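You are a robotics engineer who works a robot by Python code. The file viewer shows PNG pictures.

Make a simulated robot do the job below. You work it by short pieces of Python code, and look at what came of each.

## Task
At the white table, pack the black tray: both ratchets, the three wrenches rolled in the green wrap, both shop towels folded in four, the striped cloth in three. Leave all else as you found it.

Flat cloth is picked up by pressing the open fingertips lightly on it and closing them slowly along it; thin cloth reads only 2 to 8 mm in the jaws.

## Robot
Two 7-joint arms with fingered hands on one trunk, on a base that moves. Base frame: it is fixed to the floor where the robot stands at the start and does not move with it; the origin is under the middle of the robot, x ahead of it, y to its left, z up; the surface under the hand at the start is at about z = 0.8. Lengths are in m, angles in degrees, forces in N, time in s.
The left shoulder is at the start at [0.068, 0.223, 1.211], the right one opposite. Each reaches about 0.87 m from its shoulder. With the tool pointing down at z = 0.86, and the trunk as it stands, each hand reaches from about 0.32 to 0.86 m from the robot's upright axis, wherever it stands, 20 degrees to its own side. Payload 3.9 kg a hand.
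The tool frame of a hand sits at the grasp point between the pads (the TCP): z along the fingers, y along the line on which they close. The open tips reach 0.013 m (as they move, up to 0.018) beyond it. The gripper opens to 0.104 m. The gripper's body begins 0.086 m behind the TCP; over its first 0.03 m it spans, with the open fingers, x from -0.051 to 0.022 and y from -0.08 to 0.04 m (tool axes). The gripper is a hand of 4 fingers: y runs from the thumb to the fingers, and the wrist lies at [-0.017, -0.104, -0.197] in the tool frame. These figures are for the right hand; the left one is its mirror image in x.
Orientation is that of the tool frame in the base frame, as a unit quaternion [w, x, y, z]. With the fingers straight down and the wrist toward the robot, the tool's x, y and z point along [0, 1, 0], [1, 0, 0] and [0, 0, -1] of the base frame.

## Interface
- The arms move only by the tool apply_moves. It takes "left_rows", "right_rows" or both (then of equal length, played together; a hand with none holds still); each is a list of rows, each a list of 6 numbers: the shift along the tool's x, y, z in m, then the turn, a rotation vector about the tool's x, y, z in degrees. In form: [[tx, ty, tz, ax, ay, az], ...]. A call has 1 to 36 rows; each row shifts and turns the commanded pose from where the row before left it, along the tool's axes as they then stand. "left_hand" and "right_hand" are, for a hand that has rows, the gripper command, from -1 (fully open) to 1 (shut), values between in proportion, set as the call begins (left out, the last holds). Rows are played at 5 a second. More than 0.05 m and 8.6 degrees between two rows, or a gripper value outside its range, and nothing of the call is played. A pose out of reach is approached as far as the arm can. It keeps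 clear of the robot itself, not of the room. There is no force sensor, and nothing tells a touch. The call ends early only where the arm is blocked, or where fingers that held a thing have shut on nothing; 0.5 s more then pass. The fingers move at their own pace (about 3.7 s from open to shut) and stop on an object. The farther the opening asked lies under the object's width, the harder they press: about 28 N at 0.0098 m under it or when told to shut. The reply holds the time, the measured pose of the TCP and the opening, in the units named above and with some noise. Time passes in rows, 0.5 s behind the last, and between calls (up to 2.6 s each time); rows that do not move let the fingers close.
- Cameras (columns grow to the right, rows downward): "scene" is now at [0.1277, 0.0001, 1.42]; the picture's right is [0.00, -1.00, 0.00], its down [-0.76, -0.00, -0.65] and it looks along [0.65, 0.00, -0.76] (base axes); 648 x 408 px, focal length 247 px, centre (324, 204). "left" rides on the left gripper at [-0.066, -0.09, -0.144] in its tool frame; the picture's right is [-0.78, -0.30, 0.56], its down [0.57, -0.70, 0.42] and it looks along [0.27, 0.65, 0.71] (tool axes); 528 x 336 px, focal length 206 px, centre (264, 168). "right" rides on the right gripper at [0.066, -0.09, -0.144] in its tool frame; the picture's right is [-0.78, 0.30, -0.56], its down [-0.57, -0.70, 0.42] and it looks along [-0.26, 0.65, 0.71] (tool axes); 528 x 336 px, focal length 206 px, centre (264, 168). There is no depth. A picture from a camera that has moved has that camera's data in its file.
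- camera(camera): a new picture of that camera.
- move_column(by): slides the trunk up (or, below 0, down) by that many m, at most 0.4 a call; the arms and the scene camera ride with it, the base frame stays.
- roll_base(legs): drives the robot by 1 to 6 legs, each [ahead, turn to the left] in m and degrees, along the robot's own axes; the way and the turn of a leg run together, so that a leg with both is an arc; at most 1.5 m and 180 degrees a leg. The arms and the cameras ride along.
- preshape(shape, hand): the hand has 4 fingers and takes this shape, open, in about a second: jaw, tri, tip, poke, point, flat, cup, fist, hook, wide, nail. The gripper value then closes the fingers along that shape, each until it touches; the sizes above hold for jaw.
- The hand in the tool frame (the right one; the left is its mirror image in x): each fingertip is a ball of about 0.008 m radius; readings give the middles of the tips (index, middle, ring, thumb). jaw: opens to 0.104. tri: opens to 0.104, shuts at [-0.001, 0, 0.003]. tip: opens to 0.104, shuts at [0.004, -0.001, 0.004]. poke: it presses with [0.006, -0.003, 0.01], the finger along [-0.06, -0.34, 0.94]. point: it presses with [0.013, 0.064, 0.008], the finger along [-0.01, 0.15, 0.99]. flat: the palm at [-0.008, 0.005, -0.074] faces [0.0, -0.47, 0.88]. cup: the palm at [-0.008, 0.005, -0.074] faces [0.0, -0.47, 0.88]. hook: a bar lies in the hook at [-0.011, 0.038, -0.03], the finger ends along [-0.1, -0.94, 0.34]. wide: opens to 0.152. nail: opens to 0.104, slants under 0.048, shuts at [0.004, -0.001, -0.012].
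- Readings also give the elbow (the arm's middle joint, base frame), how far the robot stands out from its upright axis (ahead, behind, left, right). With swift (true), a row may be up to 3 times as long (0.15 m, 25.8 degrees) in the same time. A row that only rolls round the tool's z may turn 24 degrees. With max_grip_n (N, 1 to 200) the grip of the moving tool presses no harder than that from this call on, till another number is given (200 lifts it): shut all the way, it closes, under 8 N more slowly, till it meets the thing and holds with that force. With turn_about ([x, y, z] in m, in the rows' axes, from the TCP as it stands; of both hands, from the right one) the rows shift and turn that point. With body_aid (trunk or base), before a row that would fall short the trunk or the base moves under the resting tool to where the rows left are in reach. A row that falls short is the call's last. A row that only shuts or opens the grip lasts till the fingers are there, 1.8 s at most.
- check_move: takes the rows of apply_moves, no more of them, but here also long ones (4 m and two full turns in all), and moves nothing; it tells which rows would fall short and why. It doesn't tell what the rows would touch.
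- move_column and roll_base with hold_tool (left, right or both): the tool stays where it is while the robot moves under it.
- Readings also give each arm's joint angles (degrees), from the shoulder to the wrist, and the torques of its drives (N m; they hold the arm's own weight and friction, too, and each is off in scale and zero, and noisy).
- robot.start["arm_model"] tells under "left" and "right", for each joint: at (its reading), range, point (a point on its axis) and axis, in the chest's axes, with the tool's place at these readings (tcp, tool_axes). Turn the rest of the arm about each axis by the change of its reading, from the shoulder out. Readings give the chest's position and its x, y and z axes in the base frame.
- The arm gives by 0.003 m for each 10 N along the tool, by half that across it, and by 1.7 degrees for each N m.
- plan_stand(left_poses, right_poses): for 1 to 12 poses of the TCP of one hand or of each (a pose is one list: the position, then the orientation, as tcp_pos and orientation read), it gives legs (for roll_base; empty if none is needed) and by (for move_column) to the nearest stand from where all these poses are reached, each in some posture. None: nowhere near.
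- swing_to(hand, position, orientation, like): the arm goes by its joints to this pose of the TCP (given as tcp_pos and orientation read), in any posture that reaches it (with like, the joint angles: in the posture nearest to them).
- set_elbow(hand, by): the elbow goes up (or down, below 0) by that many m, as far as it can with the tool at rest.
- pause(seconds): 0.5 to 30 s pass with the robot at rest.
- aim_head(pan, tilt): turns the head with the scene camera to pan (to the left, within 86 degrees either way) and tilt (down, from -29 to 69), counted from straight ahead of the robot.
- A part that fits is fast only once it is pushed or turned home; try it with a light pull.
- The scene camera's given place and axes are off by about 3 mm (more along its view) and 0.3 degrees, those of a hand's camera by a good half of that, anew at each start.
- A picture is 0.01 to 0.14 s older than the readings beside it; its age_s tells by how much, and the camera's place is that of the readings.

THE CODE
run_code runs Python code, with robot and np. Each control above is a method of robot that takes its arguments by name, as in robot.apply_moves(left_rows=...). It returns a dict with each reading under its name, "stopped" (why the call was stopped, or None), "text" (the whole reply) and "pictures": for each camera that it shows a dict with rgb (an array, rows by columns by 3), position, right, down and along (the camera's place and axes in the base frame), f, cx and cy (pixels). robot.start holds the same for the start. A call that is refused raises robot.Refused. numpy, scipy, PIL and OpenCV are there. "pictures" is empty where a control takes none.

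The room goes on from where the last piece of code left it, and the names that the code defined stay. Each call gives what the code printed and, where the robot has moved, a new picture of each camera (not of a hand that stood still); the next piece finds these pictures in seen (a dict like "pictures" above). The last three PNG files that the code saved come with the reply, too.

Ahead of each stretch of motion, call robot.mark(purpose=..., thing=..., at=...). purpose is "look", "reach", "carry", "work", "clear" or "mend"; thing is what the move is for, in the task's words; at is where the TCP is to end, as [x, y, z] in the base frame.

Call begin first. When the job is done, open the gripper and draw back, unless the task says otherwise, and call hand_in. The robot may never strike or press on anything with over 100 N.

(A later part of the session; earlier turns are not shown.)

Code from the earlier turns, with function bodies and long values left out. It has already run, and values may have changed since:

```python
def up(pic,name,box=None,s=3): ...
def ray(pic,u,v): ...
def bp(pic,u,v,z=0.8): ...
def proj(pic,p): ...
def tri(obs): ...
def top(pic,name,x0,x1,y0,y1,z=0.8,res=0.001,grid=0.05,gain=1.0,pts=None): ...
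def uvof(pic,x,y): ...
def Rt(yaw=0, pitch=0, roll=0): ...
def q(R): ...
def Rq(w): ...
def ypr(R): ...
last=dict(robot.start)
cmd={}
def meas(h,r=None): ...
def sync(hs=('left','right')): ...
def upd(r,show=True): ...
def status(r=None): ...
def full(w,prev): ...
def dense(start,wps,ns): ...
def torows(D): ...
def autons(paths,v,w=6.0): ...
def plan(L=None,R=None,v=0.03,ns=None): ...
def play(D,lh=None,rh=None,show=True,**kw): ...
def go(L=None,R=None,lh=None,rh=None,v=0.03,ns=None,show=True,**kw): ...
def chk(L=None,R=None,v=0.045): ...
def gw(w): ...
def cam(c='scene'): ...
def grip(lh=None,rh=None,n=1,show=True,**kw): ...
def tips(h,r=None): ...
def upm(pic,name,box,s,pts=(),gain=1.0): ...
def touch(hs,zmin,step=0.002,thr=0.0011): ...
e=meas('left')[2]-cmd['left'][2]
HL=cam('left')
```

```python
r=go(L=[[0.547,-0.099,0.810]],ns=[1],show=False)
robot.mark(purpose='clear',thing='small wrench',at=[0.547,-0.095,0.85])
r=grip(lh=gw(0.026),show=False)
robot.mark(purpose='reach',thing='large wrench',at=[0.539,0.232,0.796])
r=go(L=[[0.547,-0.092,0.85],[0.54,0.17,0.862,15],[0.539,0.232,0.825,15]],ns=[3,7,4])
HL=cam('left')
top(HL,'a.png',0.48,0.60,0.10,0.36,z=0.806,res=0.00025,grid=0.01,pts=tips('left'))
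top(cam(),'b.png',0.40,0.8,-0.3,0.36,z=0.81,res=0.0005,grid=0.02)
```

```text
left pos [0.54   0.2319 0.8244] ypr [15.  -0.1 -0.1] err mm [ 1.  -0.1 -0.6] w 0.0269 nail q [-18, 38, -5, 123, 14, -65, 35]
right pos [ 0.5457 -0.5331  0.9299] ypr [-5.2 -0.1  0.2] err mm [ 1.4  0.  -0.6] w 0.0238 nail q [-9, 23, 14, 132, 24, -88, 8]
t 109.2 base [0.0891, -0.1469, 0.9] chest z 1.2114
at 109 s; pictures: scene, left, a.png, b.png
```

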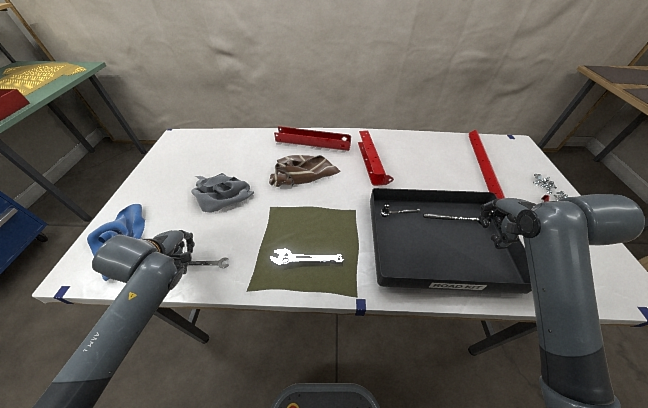

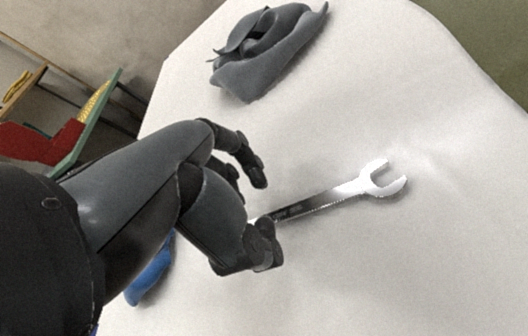

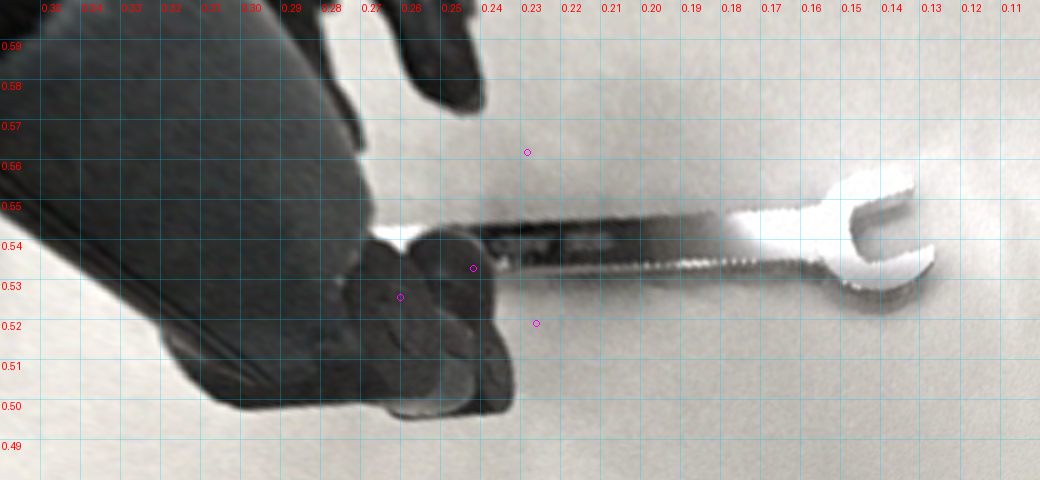

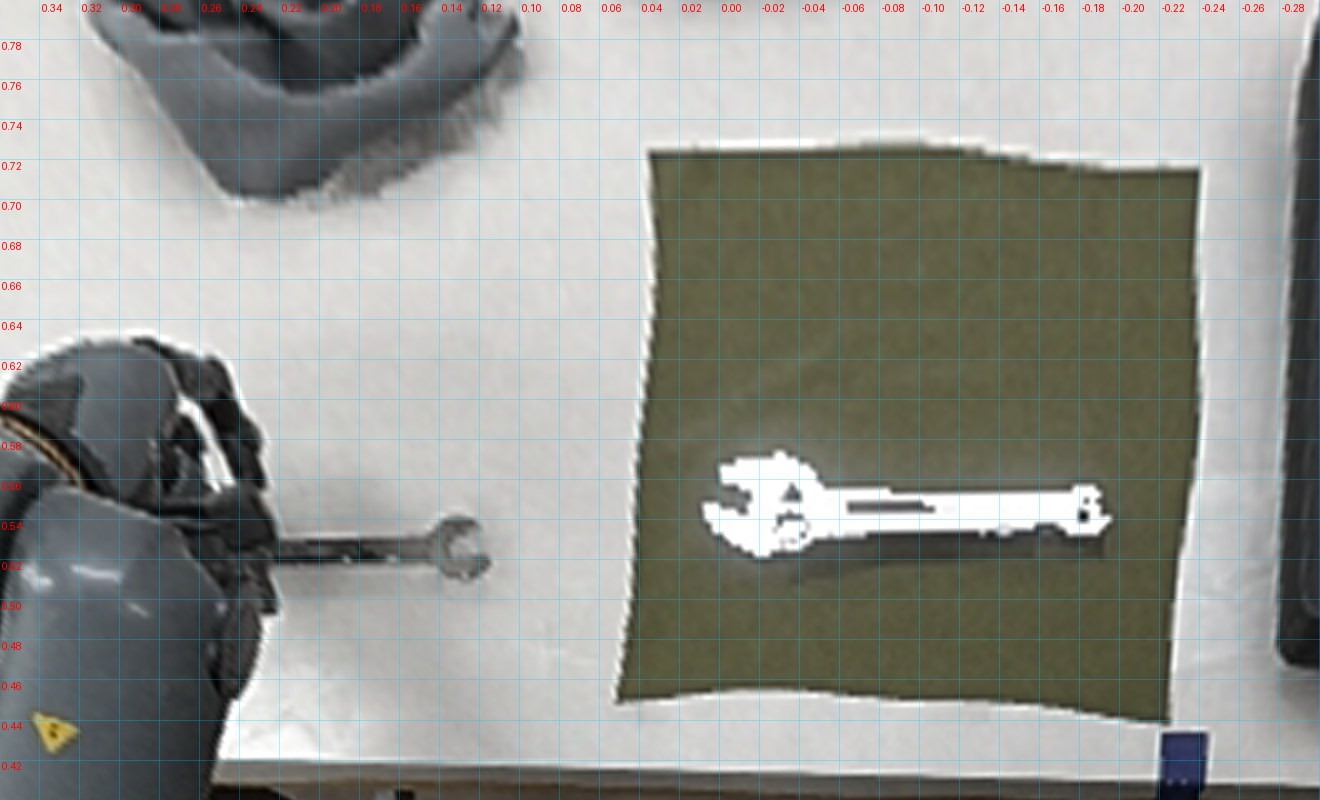

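```python
r=go(L=[[0.5375,0.232,0.7955]],ns=[4],show=False)
e=meas('left')[2]-cmd['left'][2]; print(e)
if e<0.0008: touch(['left'],0.788,step=0.002,thr=0.0008)
r=grip(lh=1,max_grip_n=8)
robot.mark(purpose='carry',thing='large wrench',at=[0.568,-0.082,0.812])
r=go(L=[[None,None,0.828]],ns=[5])
print(last['left_fingertips'])
HL=cam('left')
top(HL,'a.png',0.48,0.60,0.10,0.36,z=0.837,res=0.00025,grid=0.01,pts=tips('left'))
```

```text
0.0029000000000000137
left pos [0.5388 0.2316 0.798 ] ypr [14.9  0.1 -0.1] err mm [ 1.3 -0.4  2.5] w 0.0084 nail q [-19, 36, -7, 119, 12, -61, 35]
right pos [ 0.5451 -0.5335  0.93  ] ypr [-5.2 -0.   0.2] err mm [ 0.8 -0.4 -0.5] w 0.0238 nail q [-9, 23, 14, 132, 24, -88, 8]
t 112.2 base [0.0891, -0.1469, 0.9] chest z 1.2114
left pos [0.5388 0.2319 0.8277] ypr [15. -0.  0.] err mm [ 1.3 -0.1 -0.3] w 0.0034 nail q [-19, 38, -5, 124, 15, -66, 36]
right pos [ 0.5457 -0.5331  0.9301] ypr [-5.2 -0.1  0.2] err mm [ 1.4  0.  -0.4] w 0.0238 nail q [-9, 23, 14, 132, 24, -89, 8]
t 113.5 base [0.0891, -0.1469, 0.9] chest z 1.211
[[-0.0079, 0.0058, -0.013], [0.0113, -0.0031, -0.0561], [0.03, -0.0039, -0.0641], [0.0006, -0.014, -0.012]]
at 114 s; pictures: scene, left, a.png
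```

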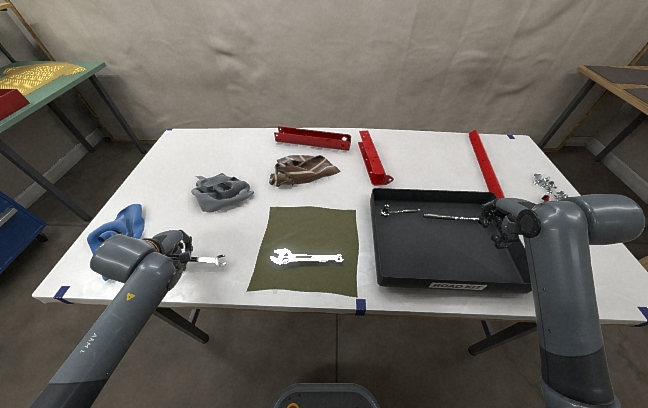

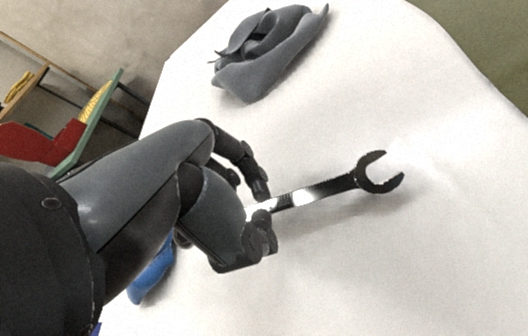

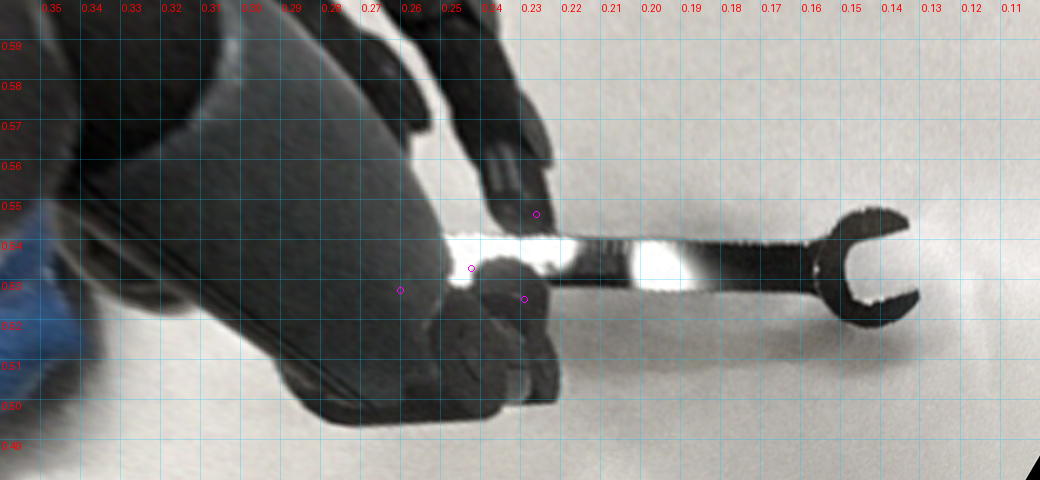

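```python
robot.mark(purpose='carry',thing='large wrench',at=[0.570,-0.081,0.814])
r=go(L=[[0.555,0.11,0.866,17],[0.57,-0.072,0.85,21],[0.570,-0.081,0.8145,21]],ns=[5,7,4])
HL=cam('left')
top(HL,'a.png',0.48,0.62,-0.24,0.04,z=0.82,res=0.00025,grid=0.01,pts=tips('left'))
```

```text
left pos [ 0.5708 -0.081   0.8137] ypr [21.1 -0.   0. ] err mm [ 0.8  0.  -0.8] w 0.0014 nail q [7, 12, -46, 108, -21, -90, 68]
right pos [ 0.5458 -0.5332  0.9298] ypr [-5.2 -0.1  0.2] err mm [ 1.5 -0.1 -0.7] w 0.0238 nail q [-9, 23, 14, 132, 24, -89, 8]
t 117.1 base [0.0891, -0.1469, 0.9] chest z 1.2107
at 117 s; pictures: scene, left, a.png
```

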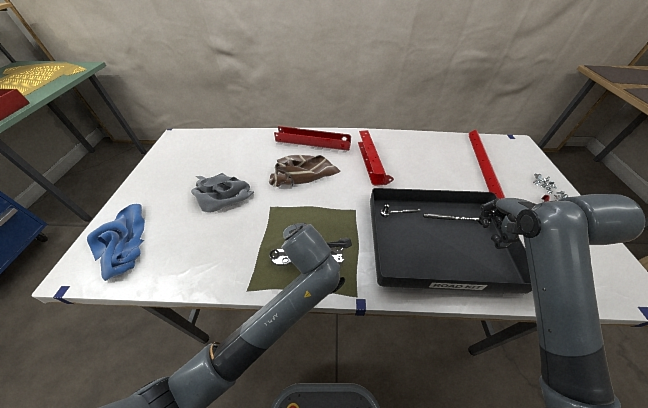

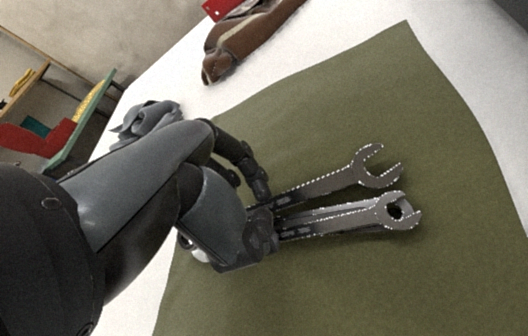

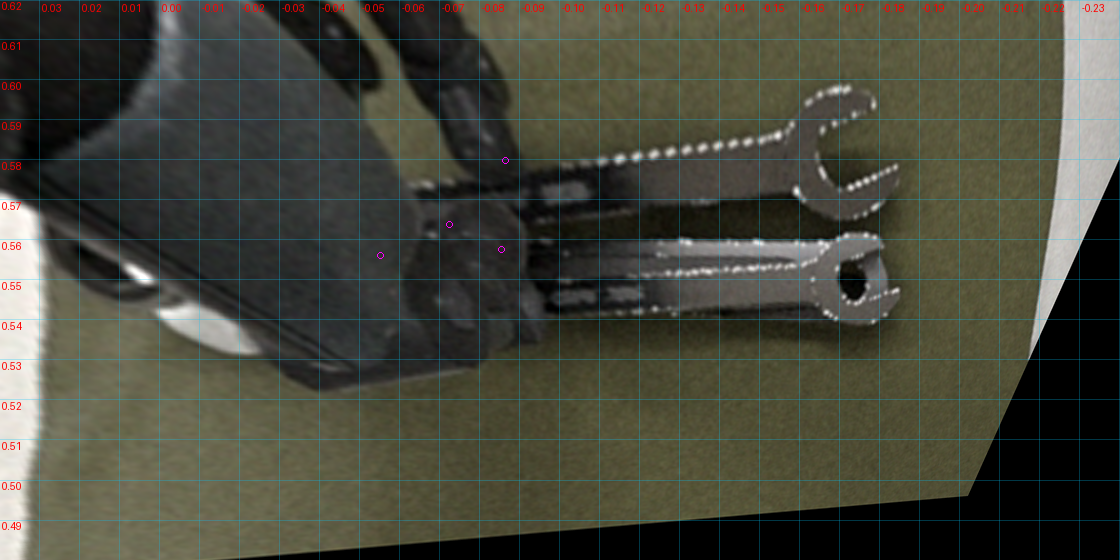

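```python
r=go(L=[[0.568,-0.081,0.8125,18.5]],ns=[2],show=False)
robot.mark(purpose='clear',thing='large wrench',at=[0.56,-0.06,0.87])
r=grip(lh=gw(0.023),show=False)
r=go(L=[[0.567,-0.078,0.845,17],[0.545,-0.04,0.88,10]],ns=[3,3],show=False)
robot.mark(purpose='reach',thing='green wrap',at=[0.486,0.028,0.815])
upd(robot.preshape(shape='tri',hand='left'),False); upd(robot.preshape(shape='tri',hand='right'),False)
WL=[[0.495,0.028,0.875,0,2,0],[0.486,0.028,0.84,-2,2,0]]
WR=[[0.48,-0.23,0.90,-2,2,0],[0.468,-0.197,0.835,-2,2,0]]
chk(L=WL,R=WR)
r=go(L=WL,R=WR,lh=gw(0.023),rh=gw(0.023),ns=[10,5],max_grip_n=30)
print(last['left_fingertips'],last['right_fingertips'])
HL=cam('left');HR=cam('right')
top(HL,'a.png',0.40,0.62,-0.26,0.1,z=0.805,res=0.0004,grid=0.01,pts=tips('left'))
top(HR,'b.png',0.40,0.62,-0.26,0.1,z=0.80,res=0.0004,grid=0.01,pts=tips('right'),gain=1.4)
```

```text
every row is in reach
left fingertips at the last pose, as now bent (base frame): [[0.545, 0.014, 0.839], [0.546, 0.037, 0.838], [0.479, 0.059, 0.893], [0.427, 0.03, 0.836]]
right fingertips at the last pose, as now bent (base frame): [[0.527, -0.187, 0.833], [0.524, -0.21, 0.832], [0.459, -0.227, 0.888], [0.41, -0.195, 0.83]]
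left pos [0.4867 0.0283 0.8391] ypr [-2.   1.9 -0. ] err mm [ 0.7  0.3 -0.9] w 0.0227 tri q [-17, 37, -34, 137, -7, -71, 44]
right pos [ 0.4688 -0.1975  0.8347] ypr [-1.8  1.9  0. ] err mm [ 0.8 -0.5 -0.3] w 0.0235 tri q [-16, 14, -50, 127, -32, -80, 47]
t 127.2 base [0.0891, -0.1469, 0.9] chest z 1.2112
[[-0.0077, 0.0194, 0.0036], [0.0114, 0.0183, 0.0039], [0.0296, -0.0066, -0.0547], [0.0001, -0.021, 0.0024]] [[0.0092, 0.0197, 0.0044], [-0.0112, 0.0201, 0.0038], [-0.0296, -0.007, -0.0541], [0.0008, -0.0213, 0.0029]]
at 127 s; pictures: scene, right, left, a.png, b.png
```

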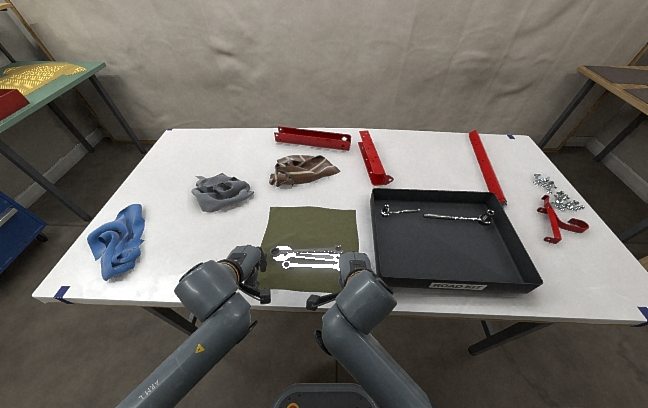

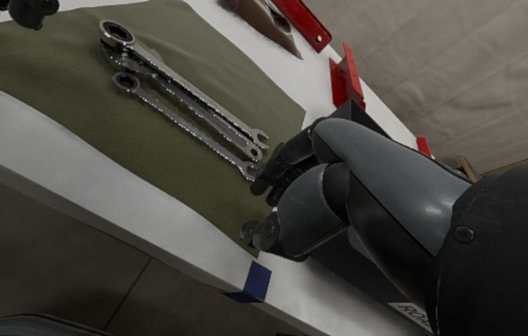

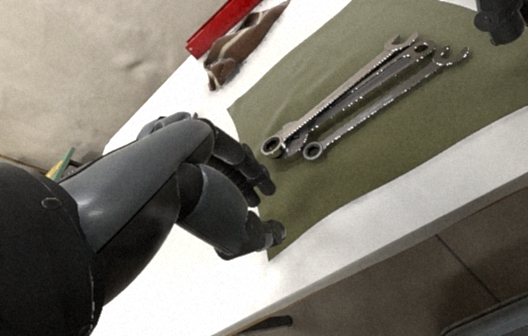

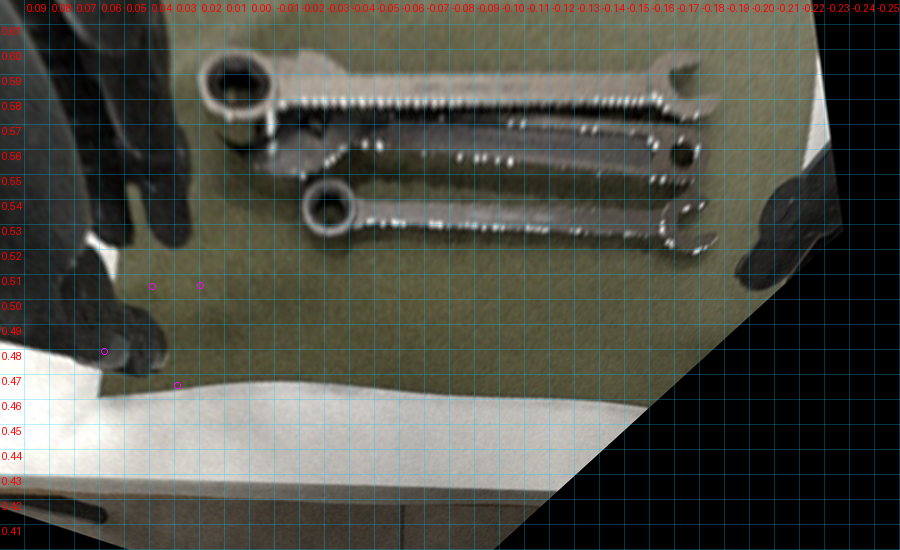

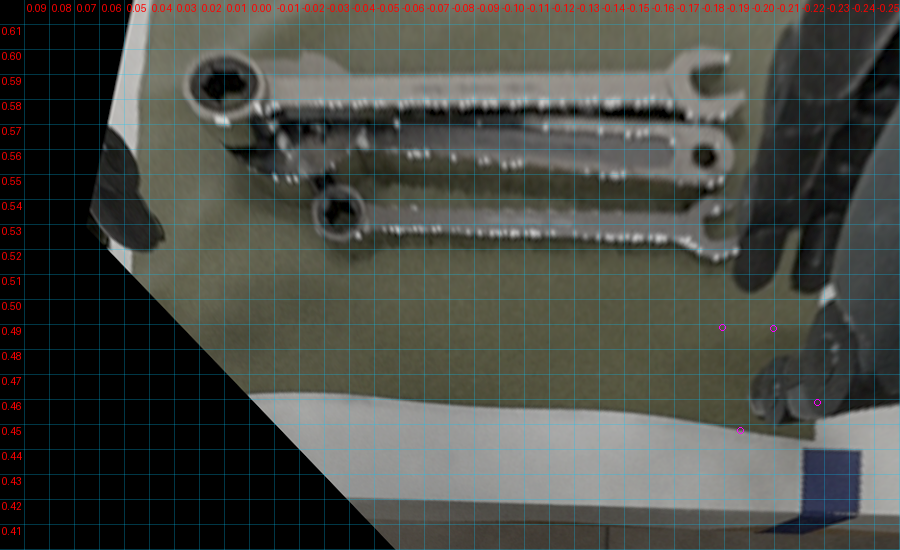

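```python
r=go(L=[[0.4885,0.028,0.8155]],R=[[0.471,-0.197,0.812]],ns=[4])
touch(['left','right'],0.805,step=0.002,thr=0.0012)
print(tips('left'),tips('right'))
```

```text
left pos [0.4888 0.0281 0.8152] ypr [-1.9  1.9 -0.1] err mm [ 0.3  0.1 -0.3] w 0.0227 tri q [-18, 36, -35, 133, -9, -67, 44]
right pos [ 0.4719 -0.1965  0.8133] ypr [-1.7  1.9  0. ] err mm [0.9 0.5 1.3] w 0.0238 tri q [-16, 14, -50, 124, -31, -76, 49]
t 128.4 base [0.0891, -0.1469, 0.9] chest z 1.2115
left cmd z 0.8135 err 1.0 mm
right cmd z 0.8100 err 3.0 mm
left cmd z 0.8115 err 2.9 mm
[[0.50834623 0.01943491 0.81153333]
 [0.50790758 0.03856006 0.81115097]
 [0.48150627 0.05779516 0.86875472]
 [0.46834959 0.02899765 0.81073175]] [[ 0.49159725 -0.18788571  0.8092604 ]
 [ 0.49137172 -0.20828913  0.80983437]
 [ 0.46186658 -0.22592915  0.86678747]
 [ 0.45140246 -0.19639639  0.80934378]]
at 129 s; pictures: scene, right, left
```

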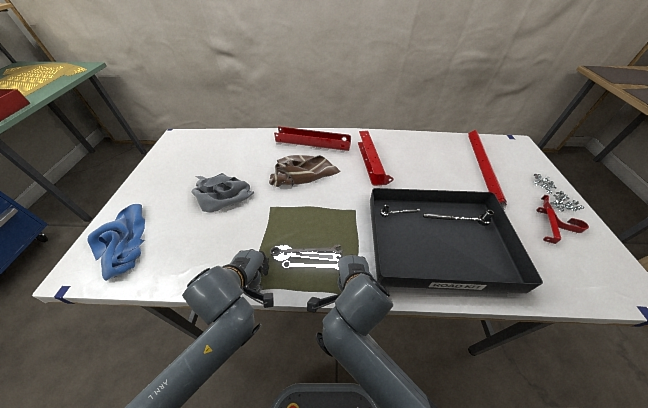

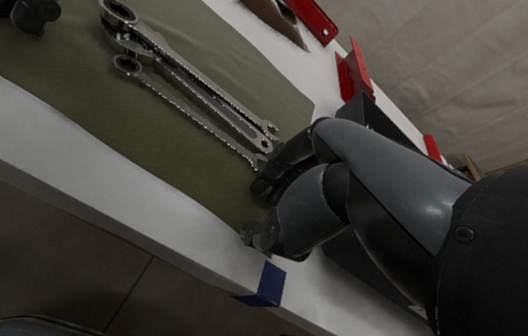

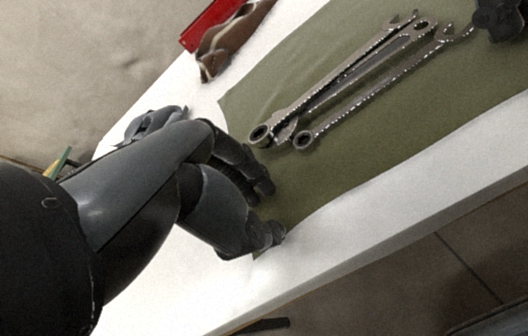

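```python
robot.mark(purpose='work',thing='green wrap',at=[0.56,0.028,0.835])
r=go(L=[[0.4985,0.028,0.8127],[0.499,0.028,0.8127]],R=[[0.481,-0.197,0.8112],[0.4815,-0.197,0.8112]],lh=1,rh=1,ns=[4,3])
print(last['left_fingertips'],last['right_fingertips'])
upm(cam('left'),'a.png',(180,130,380,300),6,tips('left'),1.2)
upm(cam('right'),'b.png',(150,130,350,300),6,tips('right'),1.6)
```

```text
left pos [0.4999 0.027  0.8145] ypr [-2.   2.1 -0.3] err mm [ 0.9 -1.   1.8] w 0.0 tri q [-16, 35, -35, 131, -8, -67, 44]
right pos [ 0.4824 -0.1962  0.8135] ypr [-1.7  2.   0.1] err mm [0.9 0.8 2.3] w 0.0 tri q [-15, 13, -49, 123, -30, -76, 48]
t 131.1 base [0.0891, -0.1469, 0.9] chest z 1.2113
[[-0.0072, 0.0034, 0.0042], [0.0115, -0.003, 0.0031], [0.0301, -0.0072, -0.0575], [0.0003, -0.0025, 0.0034]] [[0.0073, 0.0043, 0.0049], [-0.0113, 0.0014, 0.0041], [-0.0304, -0.0075, -0.0552], [0.0001, -0.0084, 0.004]]
at 131 s; pictures: scene, right, left, a.png, b.png
```

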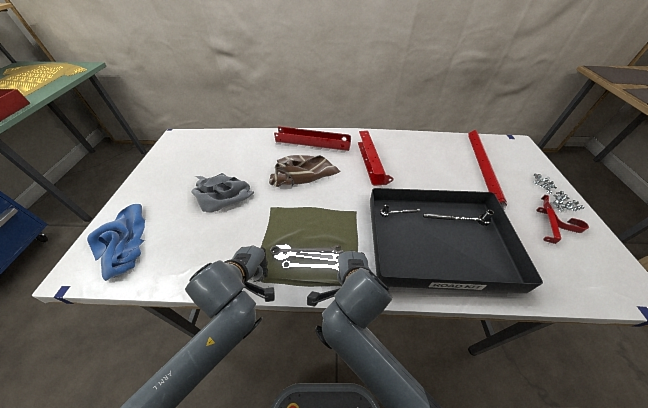

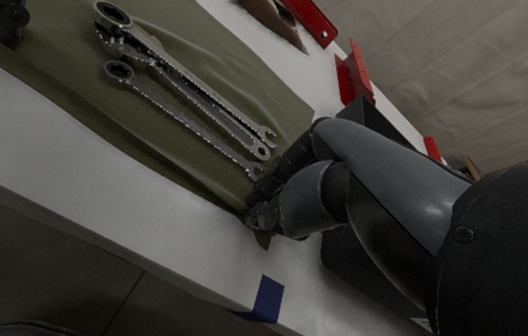

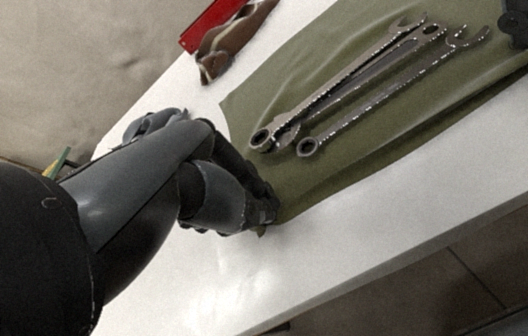

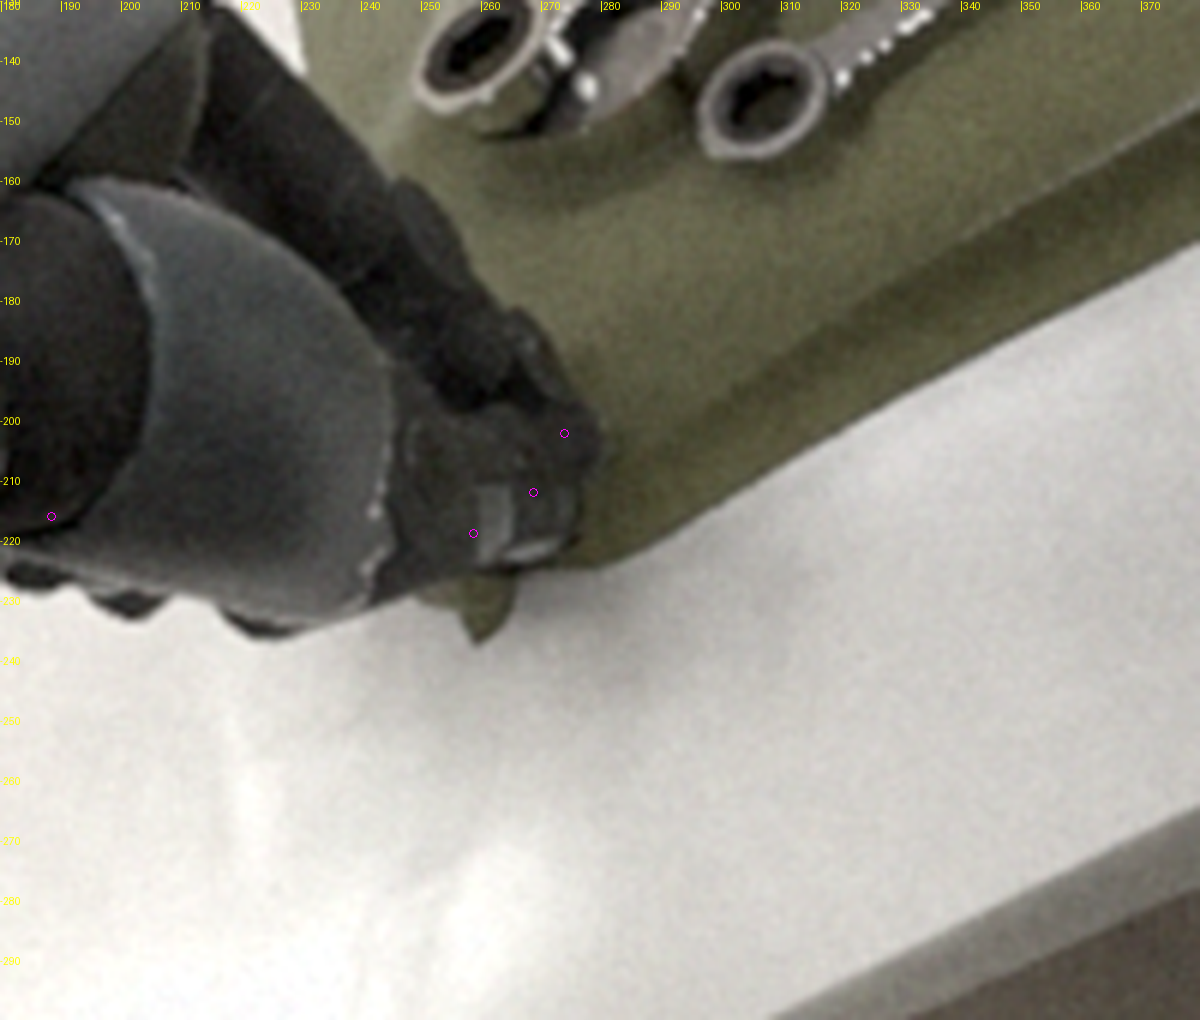

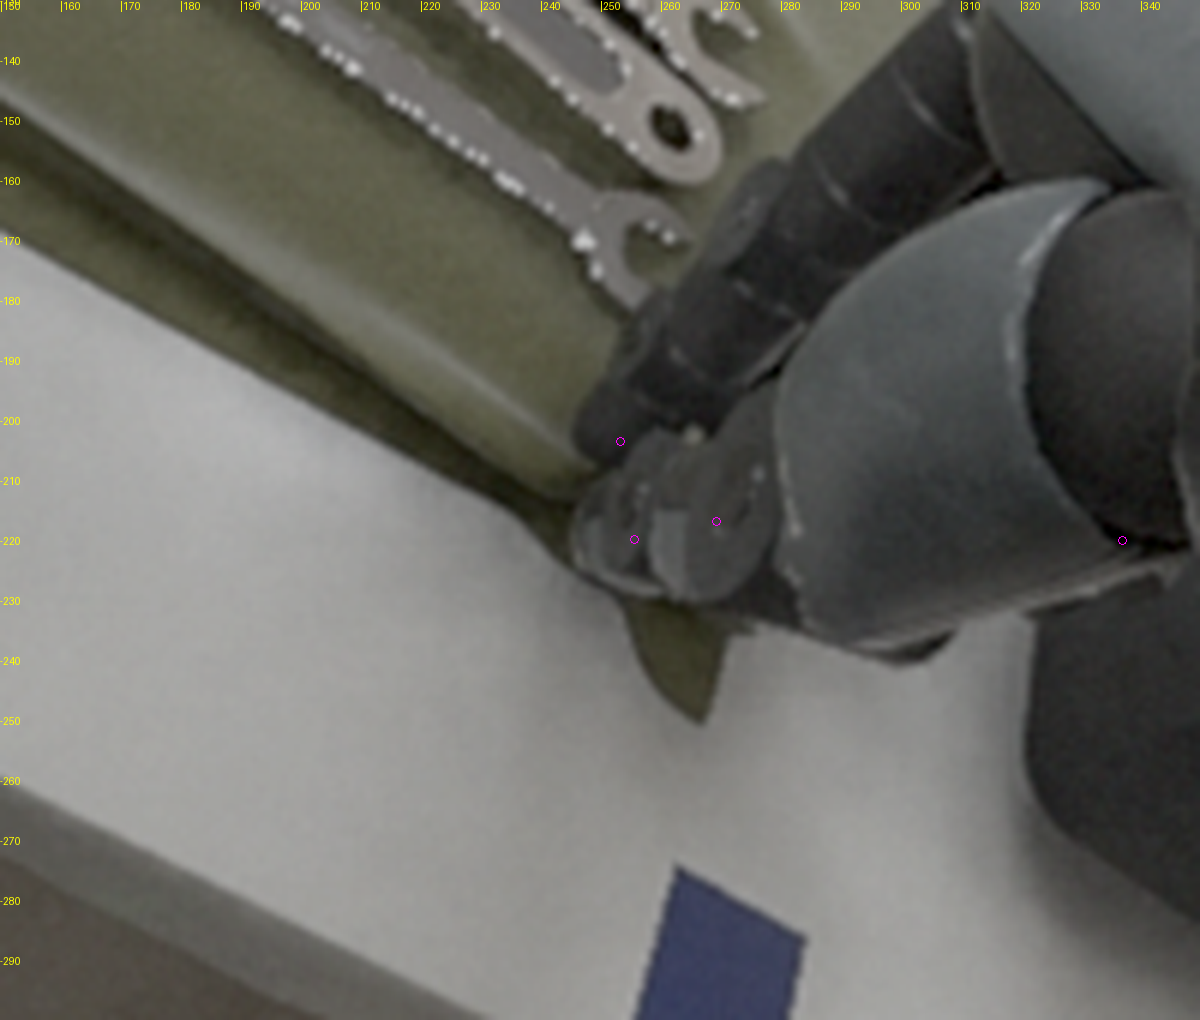

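```python
r=go(L=[[0.512,0.028,0.84,-2,-10,0]],R=[[0.498,-0.197,0.838,-2,-10,0]],ns=[5])
print(last['left_fingertips'],last['right_fingertips'])
```

```text
left pos [0.5124 0.0281 0.8397] ypr [ -2.3 -10.1  -0.2] err mm [ 0.4  0.1 -0.3] w 0.0 tri q [-4, 33, -31, 131, 10, -86, 40]
right pos [ 0.4986 -0.197   0.838 ] ypr [ -2.1 -10.1  -0.1] err mm [0.6 0.  0. ] w 0.0 tri q [-1, 13, -45, 123, -12, -95, 46]
t 132.7 base [0.0891, -0.1469, 0.9] chest z 1.2106
[[-0.0072, 0.0034, 0.0042], [0.011, -0.0029, 0.0035], [0.0301, -0.0047, -0.0634], [0.0003, -0.0025, 0.0034]] [[0.0073, 0.0043, 0.0049], [-0.0113, 0.0014, 0.0041], [-0.0298, -0.0054, -0.0645], [-0.001, -0.0074, 0.0036]]
at 133 s; pictures: scene, right, left
```

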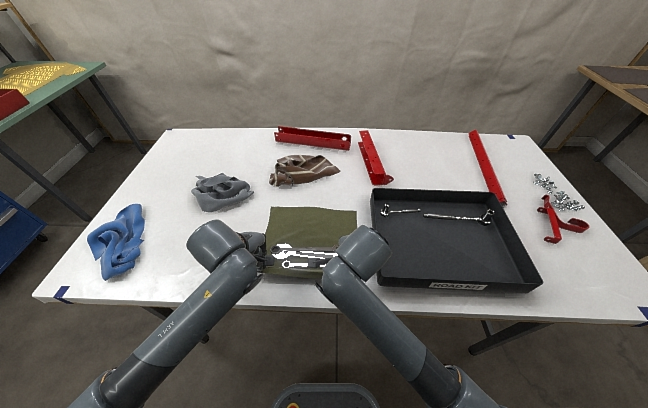

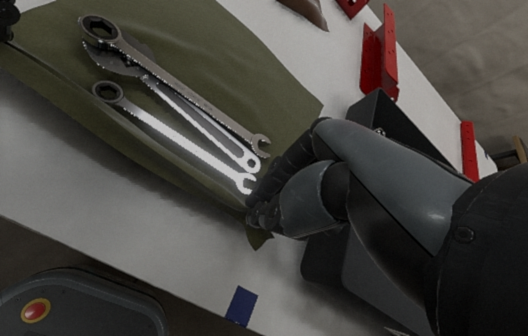

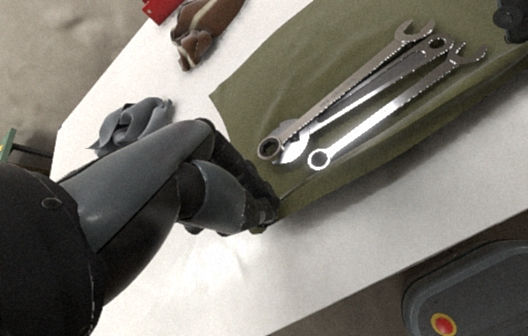

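```python
WL=[[0.537,0.029,0.853,-2,-20,0],[0.568,0.03,0.846,-2,-28,0]]
WR=[[0.528,-0.198,0.855,-2,-18,0],[0.565,-0.199,0.845,-2,-26,0]]
chk(L=WL,R=WR)
r=go(L=WL,R=WR,ns=[4,4])
print(last['left_fingertips'],last['right_fingertips'])
up(cam('left'),'a.png',(180,0,528,300),4)
upm(cam('right'),'b.png',(0,0,350,300),4,[],1.6)
```

```text
every row is in reach
left fingertips at the last pose, as now bent (base frame): [[0.569, 0.023, 0.84], [0.565, 0.041, 0.844], [0.596, 0.059, 0.904], [0.565, 0.03, 0.844]]
right fingertips at the last pose, as now bent (base frame): [[0.569, -0.192, 0.838], [0.566, -0.21, 0.84], [0.589, -0.23, 0.904], [0.558, -0.2, 0.844]]
left pos [0.569  0.0296 0.8458] ypr [ -2.  -28.2  -0. ] err mm [ 1.  -0.4 -0.2] w 0.0 tri q [17, 27, -27, 111, 29, -103, 36]
right pos [ 0.5664 -0.1983  0.8447] ypr [ -2.1 -26.1  -0.2] err mm [ 1.4  0.7 -0.3] w 0.0 tri q [20, 13, -36, 106, 16, -106, 48]
t 134.8 base [0.0891, -0.1469, 0.9] chest z 1.2114
[[-0.0066, 0.0038, 0.0038], [0.011, -0.0028, 0.0025], [0.0301, -0.0047, -0.0634], [0.0003, -0.0025, 0.0034]] [[0.0073, 0.0043, 0.0049], [-0.0113, 0.0014, 0.0041], [-0.0298, -0.0054, -0.0645], [-0.001, -0.0074, 0.0036]]
at 135 s; pictures: scene, right, left, a.png, b.png
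```

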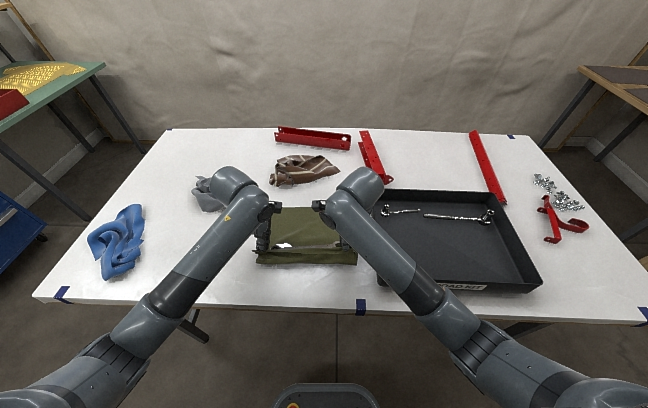

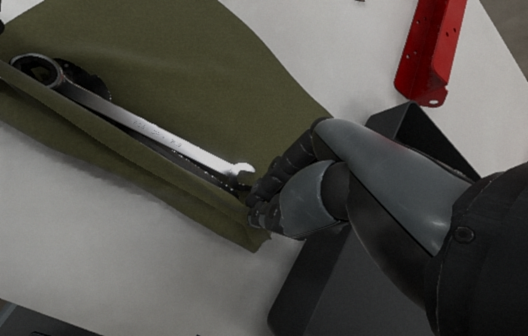

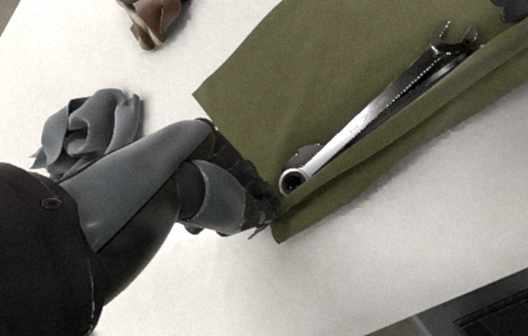

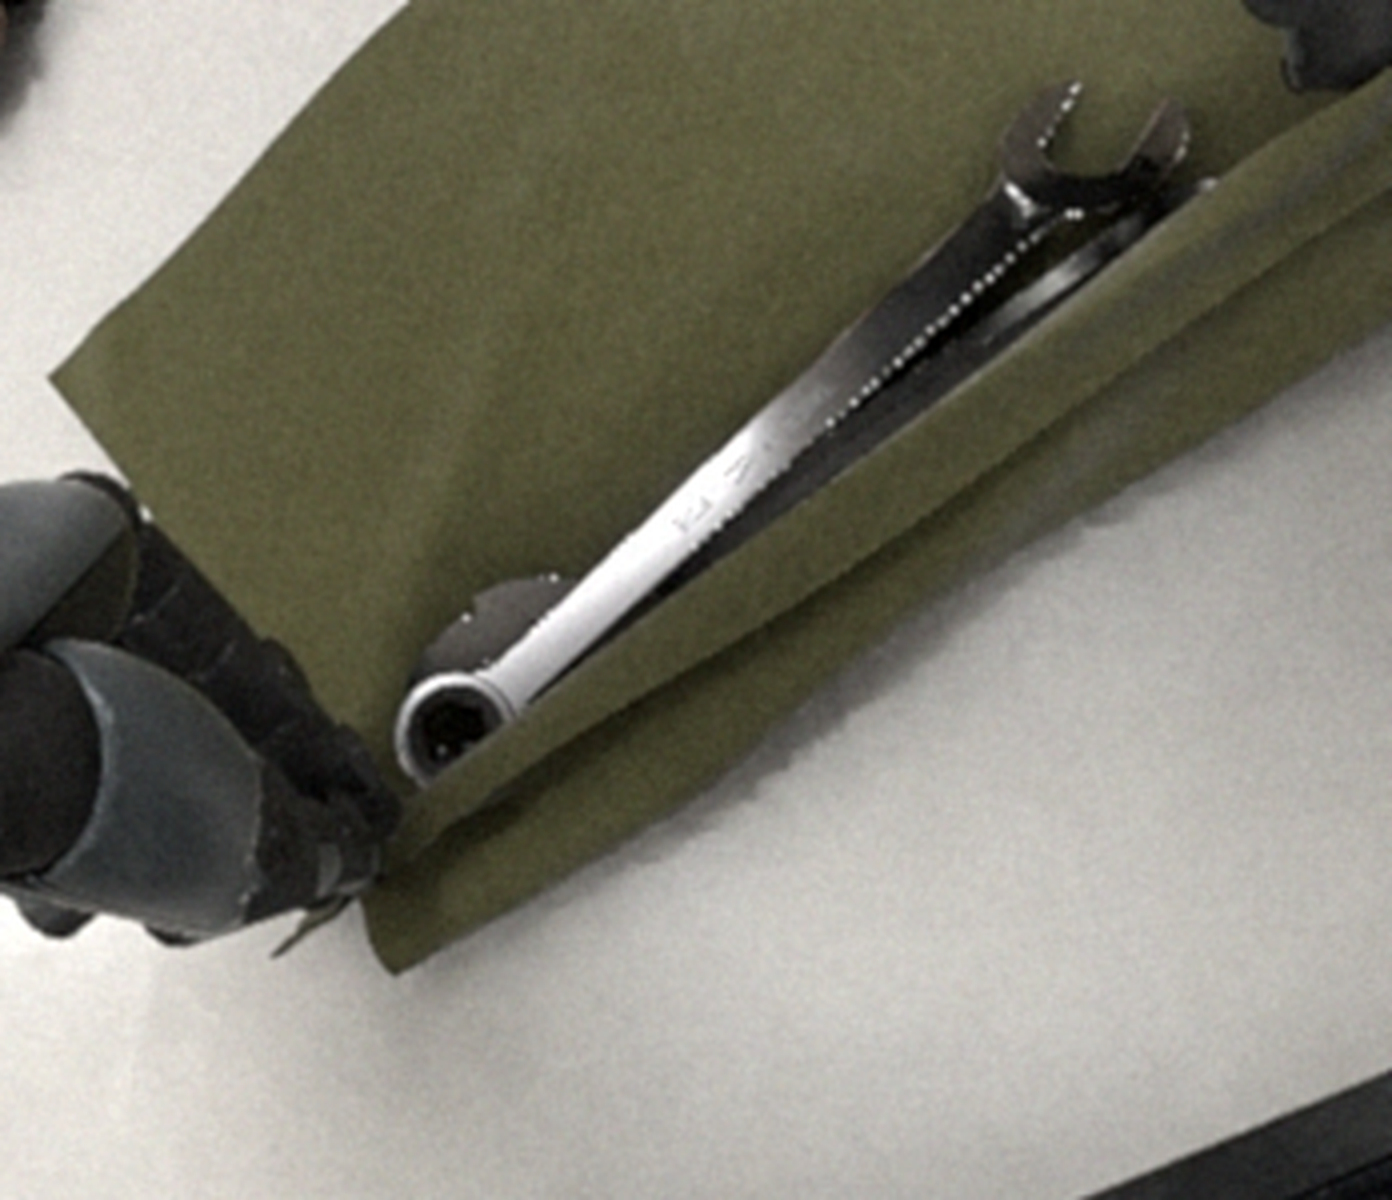

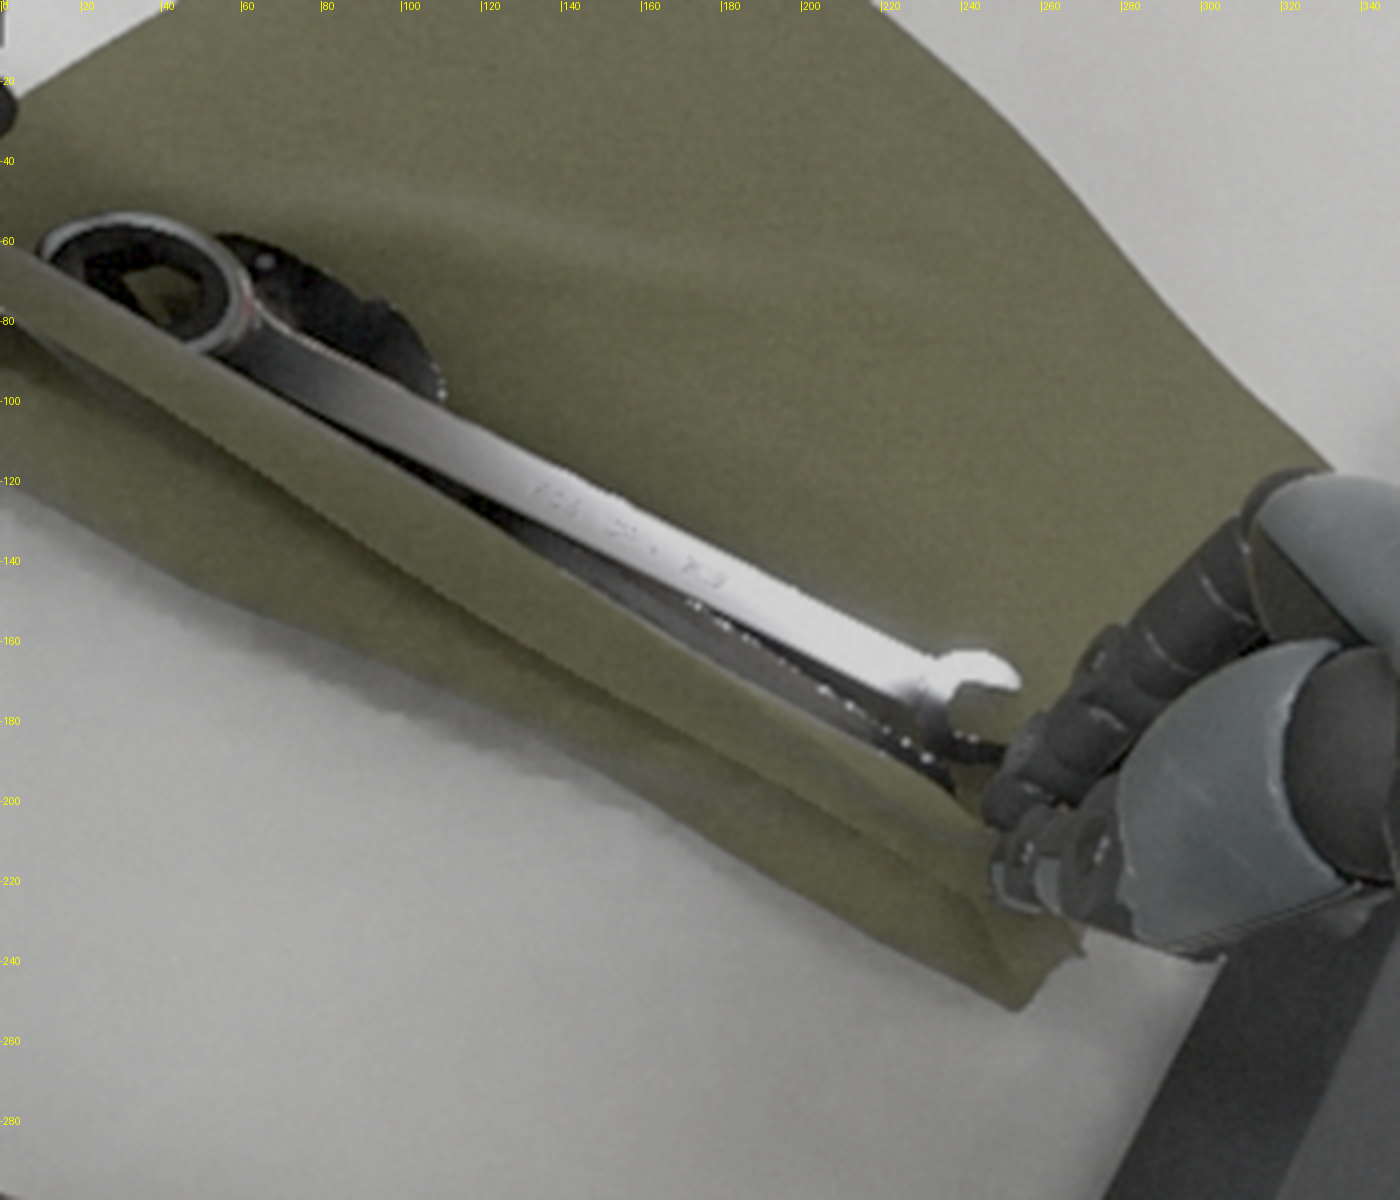

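```python
r=go(L=[[0.598,0.03,0.826,-2,-28,0]],R=[[0.598,-0.201,0.824,-2,-26,0]],ns=[4])
Ha=cam('left');Hb=cam('right')
up(Ha,'a.png',(180,0,528,300),3)
robot.mark(purpose='clear',thing='green wrap',at=[0.66,0.03,0.87])
r=go(L=[[0.603,0.031,0.827],[0.63,0.032,0.835,-2,-22],[0.69,0.02,0.87,-2,-5]],R=[[0.603,-0.202,0.825],[0.63,-0.203,0.833,-2,-20],[0.68,-0.21,0.88,-2,-5]],lh=gw(0.03),rh=gw(0.03),ns=[5,3,5])
top(cam(),'b.png',0.40,0.8,-0.3,0.12,z=0.81,res=0.0004,grid=0.02)
```

```text
left pos [0.5991 0.0288 0.8266] ypr [ -2.  -28.1  -0.2] err mm [ 1.1 -1.2  0.6] w 0.0 tri q [21, 26, -28, 102, 29, -99, 34]
right pos [ 0.5986 -0.2002  0.8237] ypr [ -2.  -26.1  -0. ] err mm [ 0.6  0.8 -0.3] w 0.0 tri q [24, 13, -35, 98, 17, -100, 46]
t 136.1 base [0.0891, -0.1469, 0.9] chest z 1.2112
left pos [0.6914 0.0202 0.8692] ypr [-2.1 -5.1 -0.2] err mm [ 1.4  0.2 -0.8] w 0.0291 tri q [24, 26, -28, 101, 17, -80, 35]
right pos [ 0.6813 -0.21    0.8792] ypr [-2.2 -5.1  0.1] err mm [ 1.3  0.  -0.8] w 0.0297 tri q [27, 16, -35, 99, 7, -88, 47]
t 142.4 base [0.0891, -0.1469, 0.9] chest z 1.2113
at 142 s; pictures: scene, right, left, a.png, b.png
```

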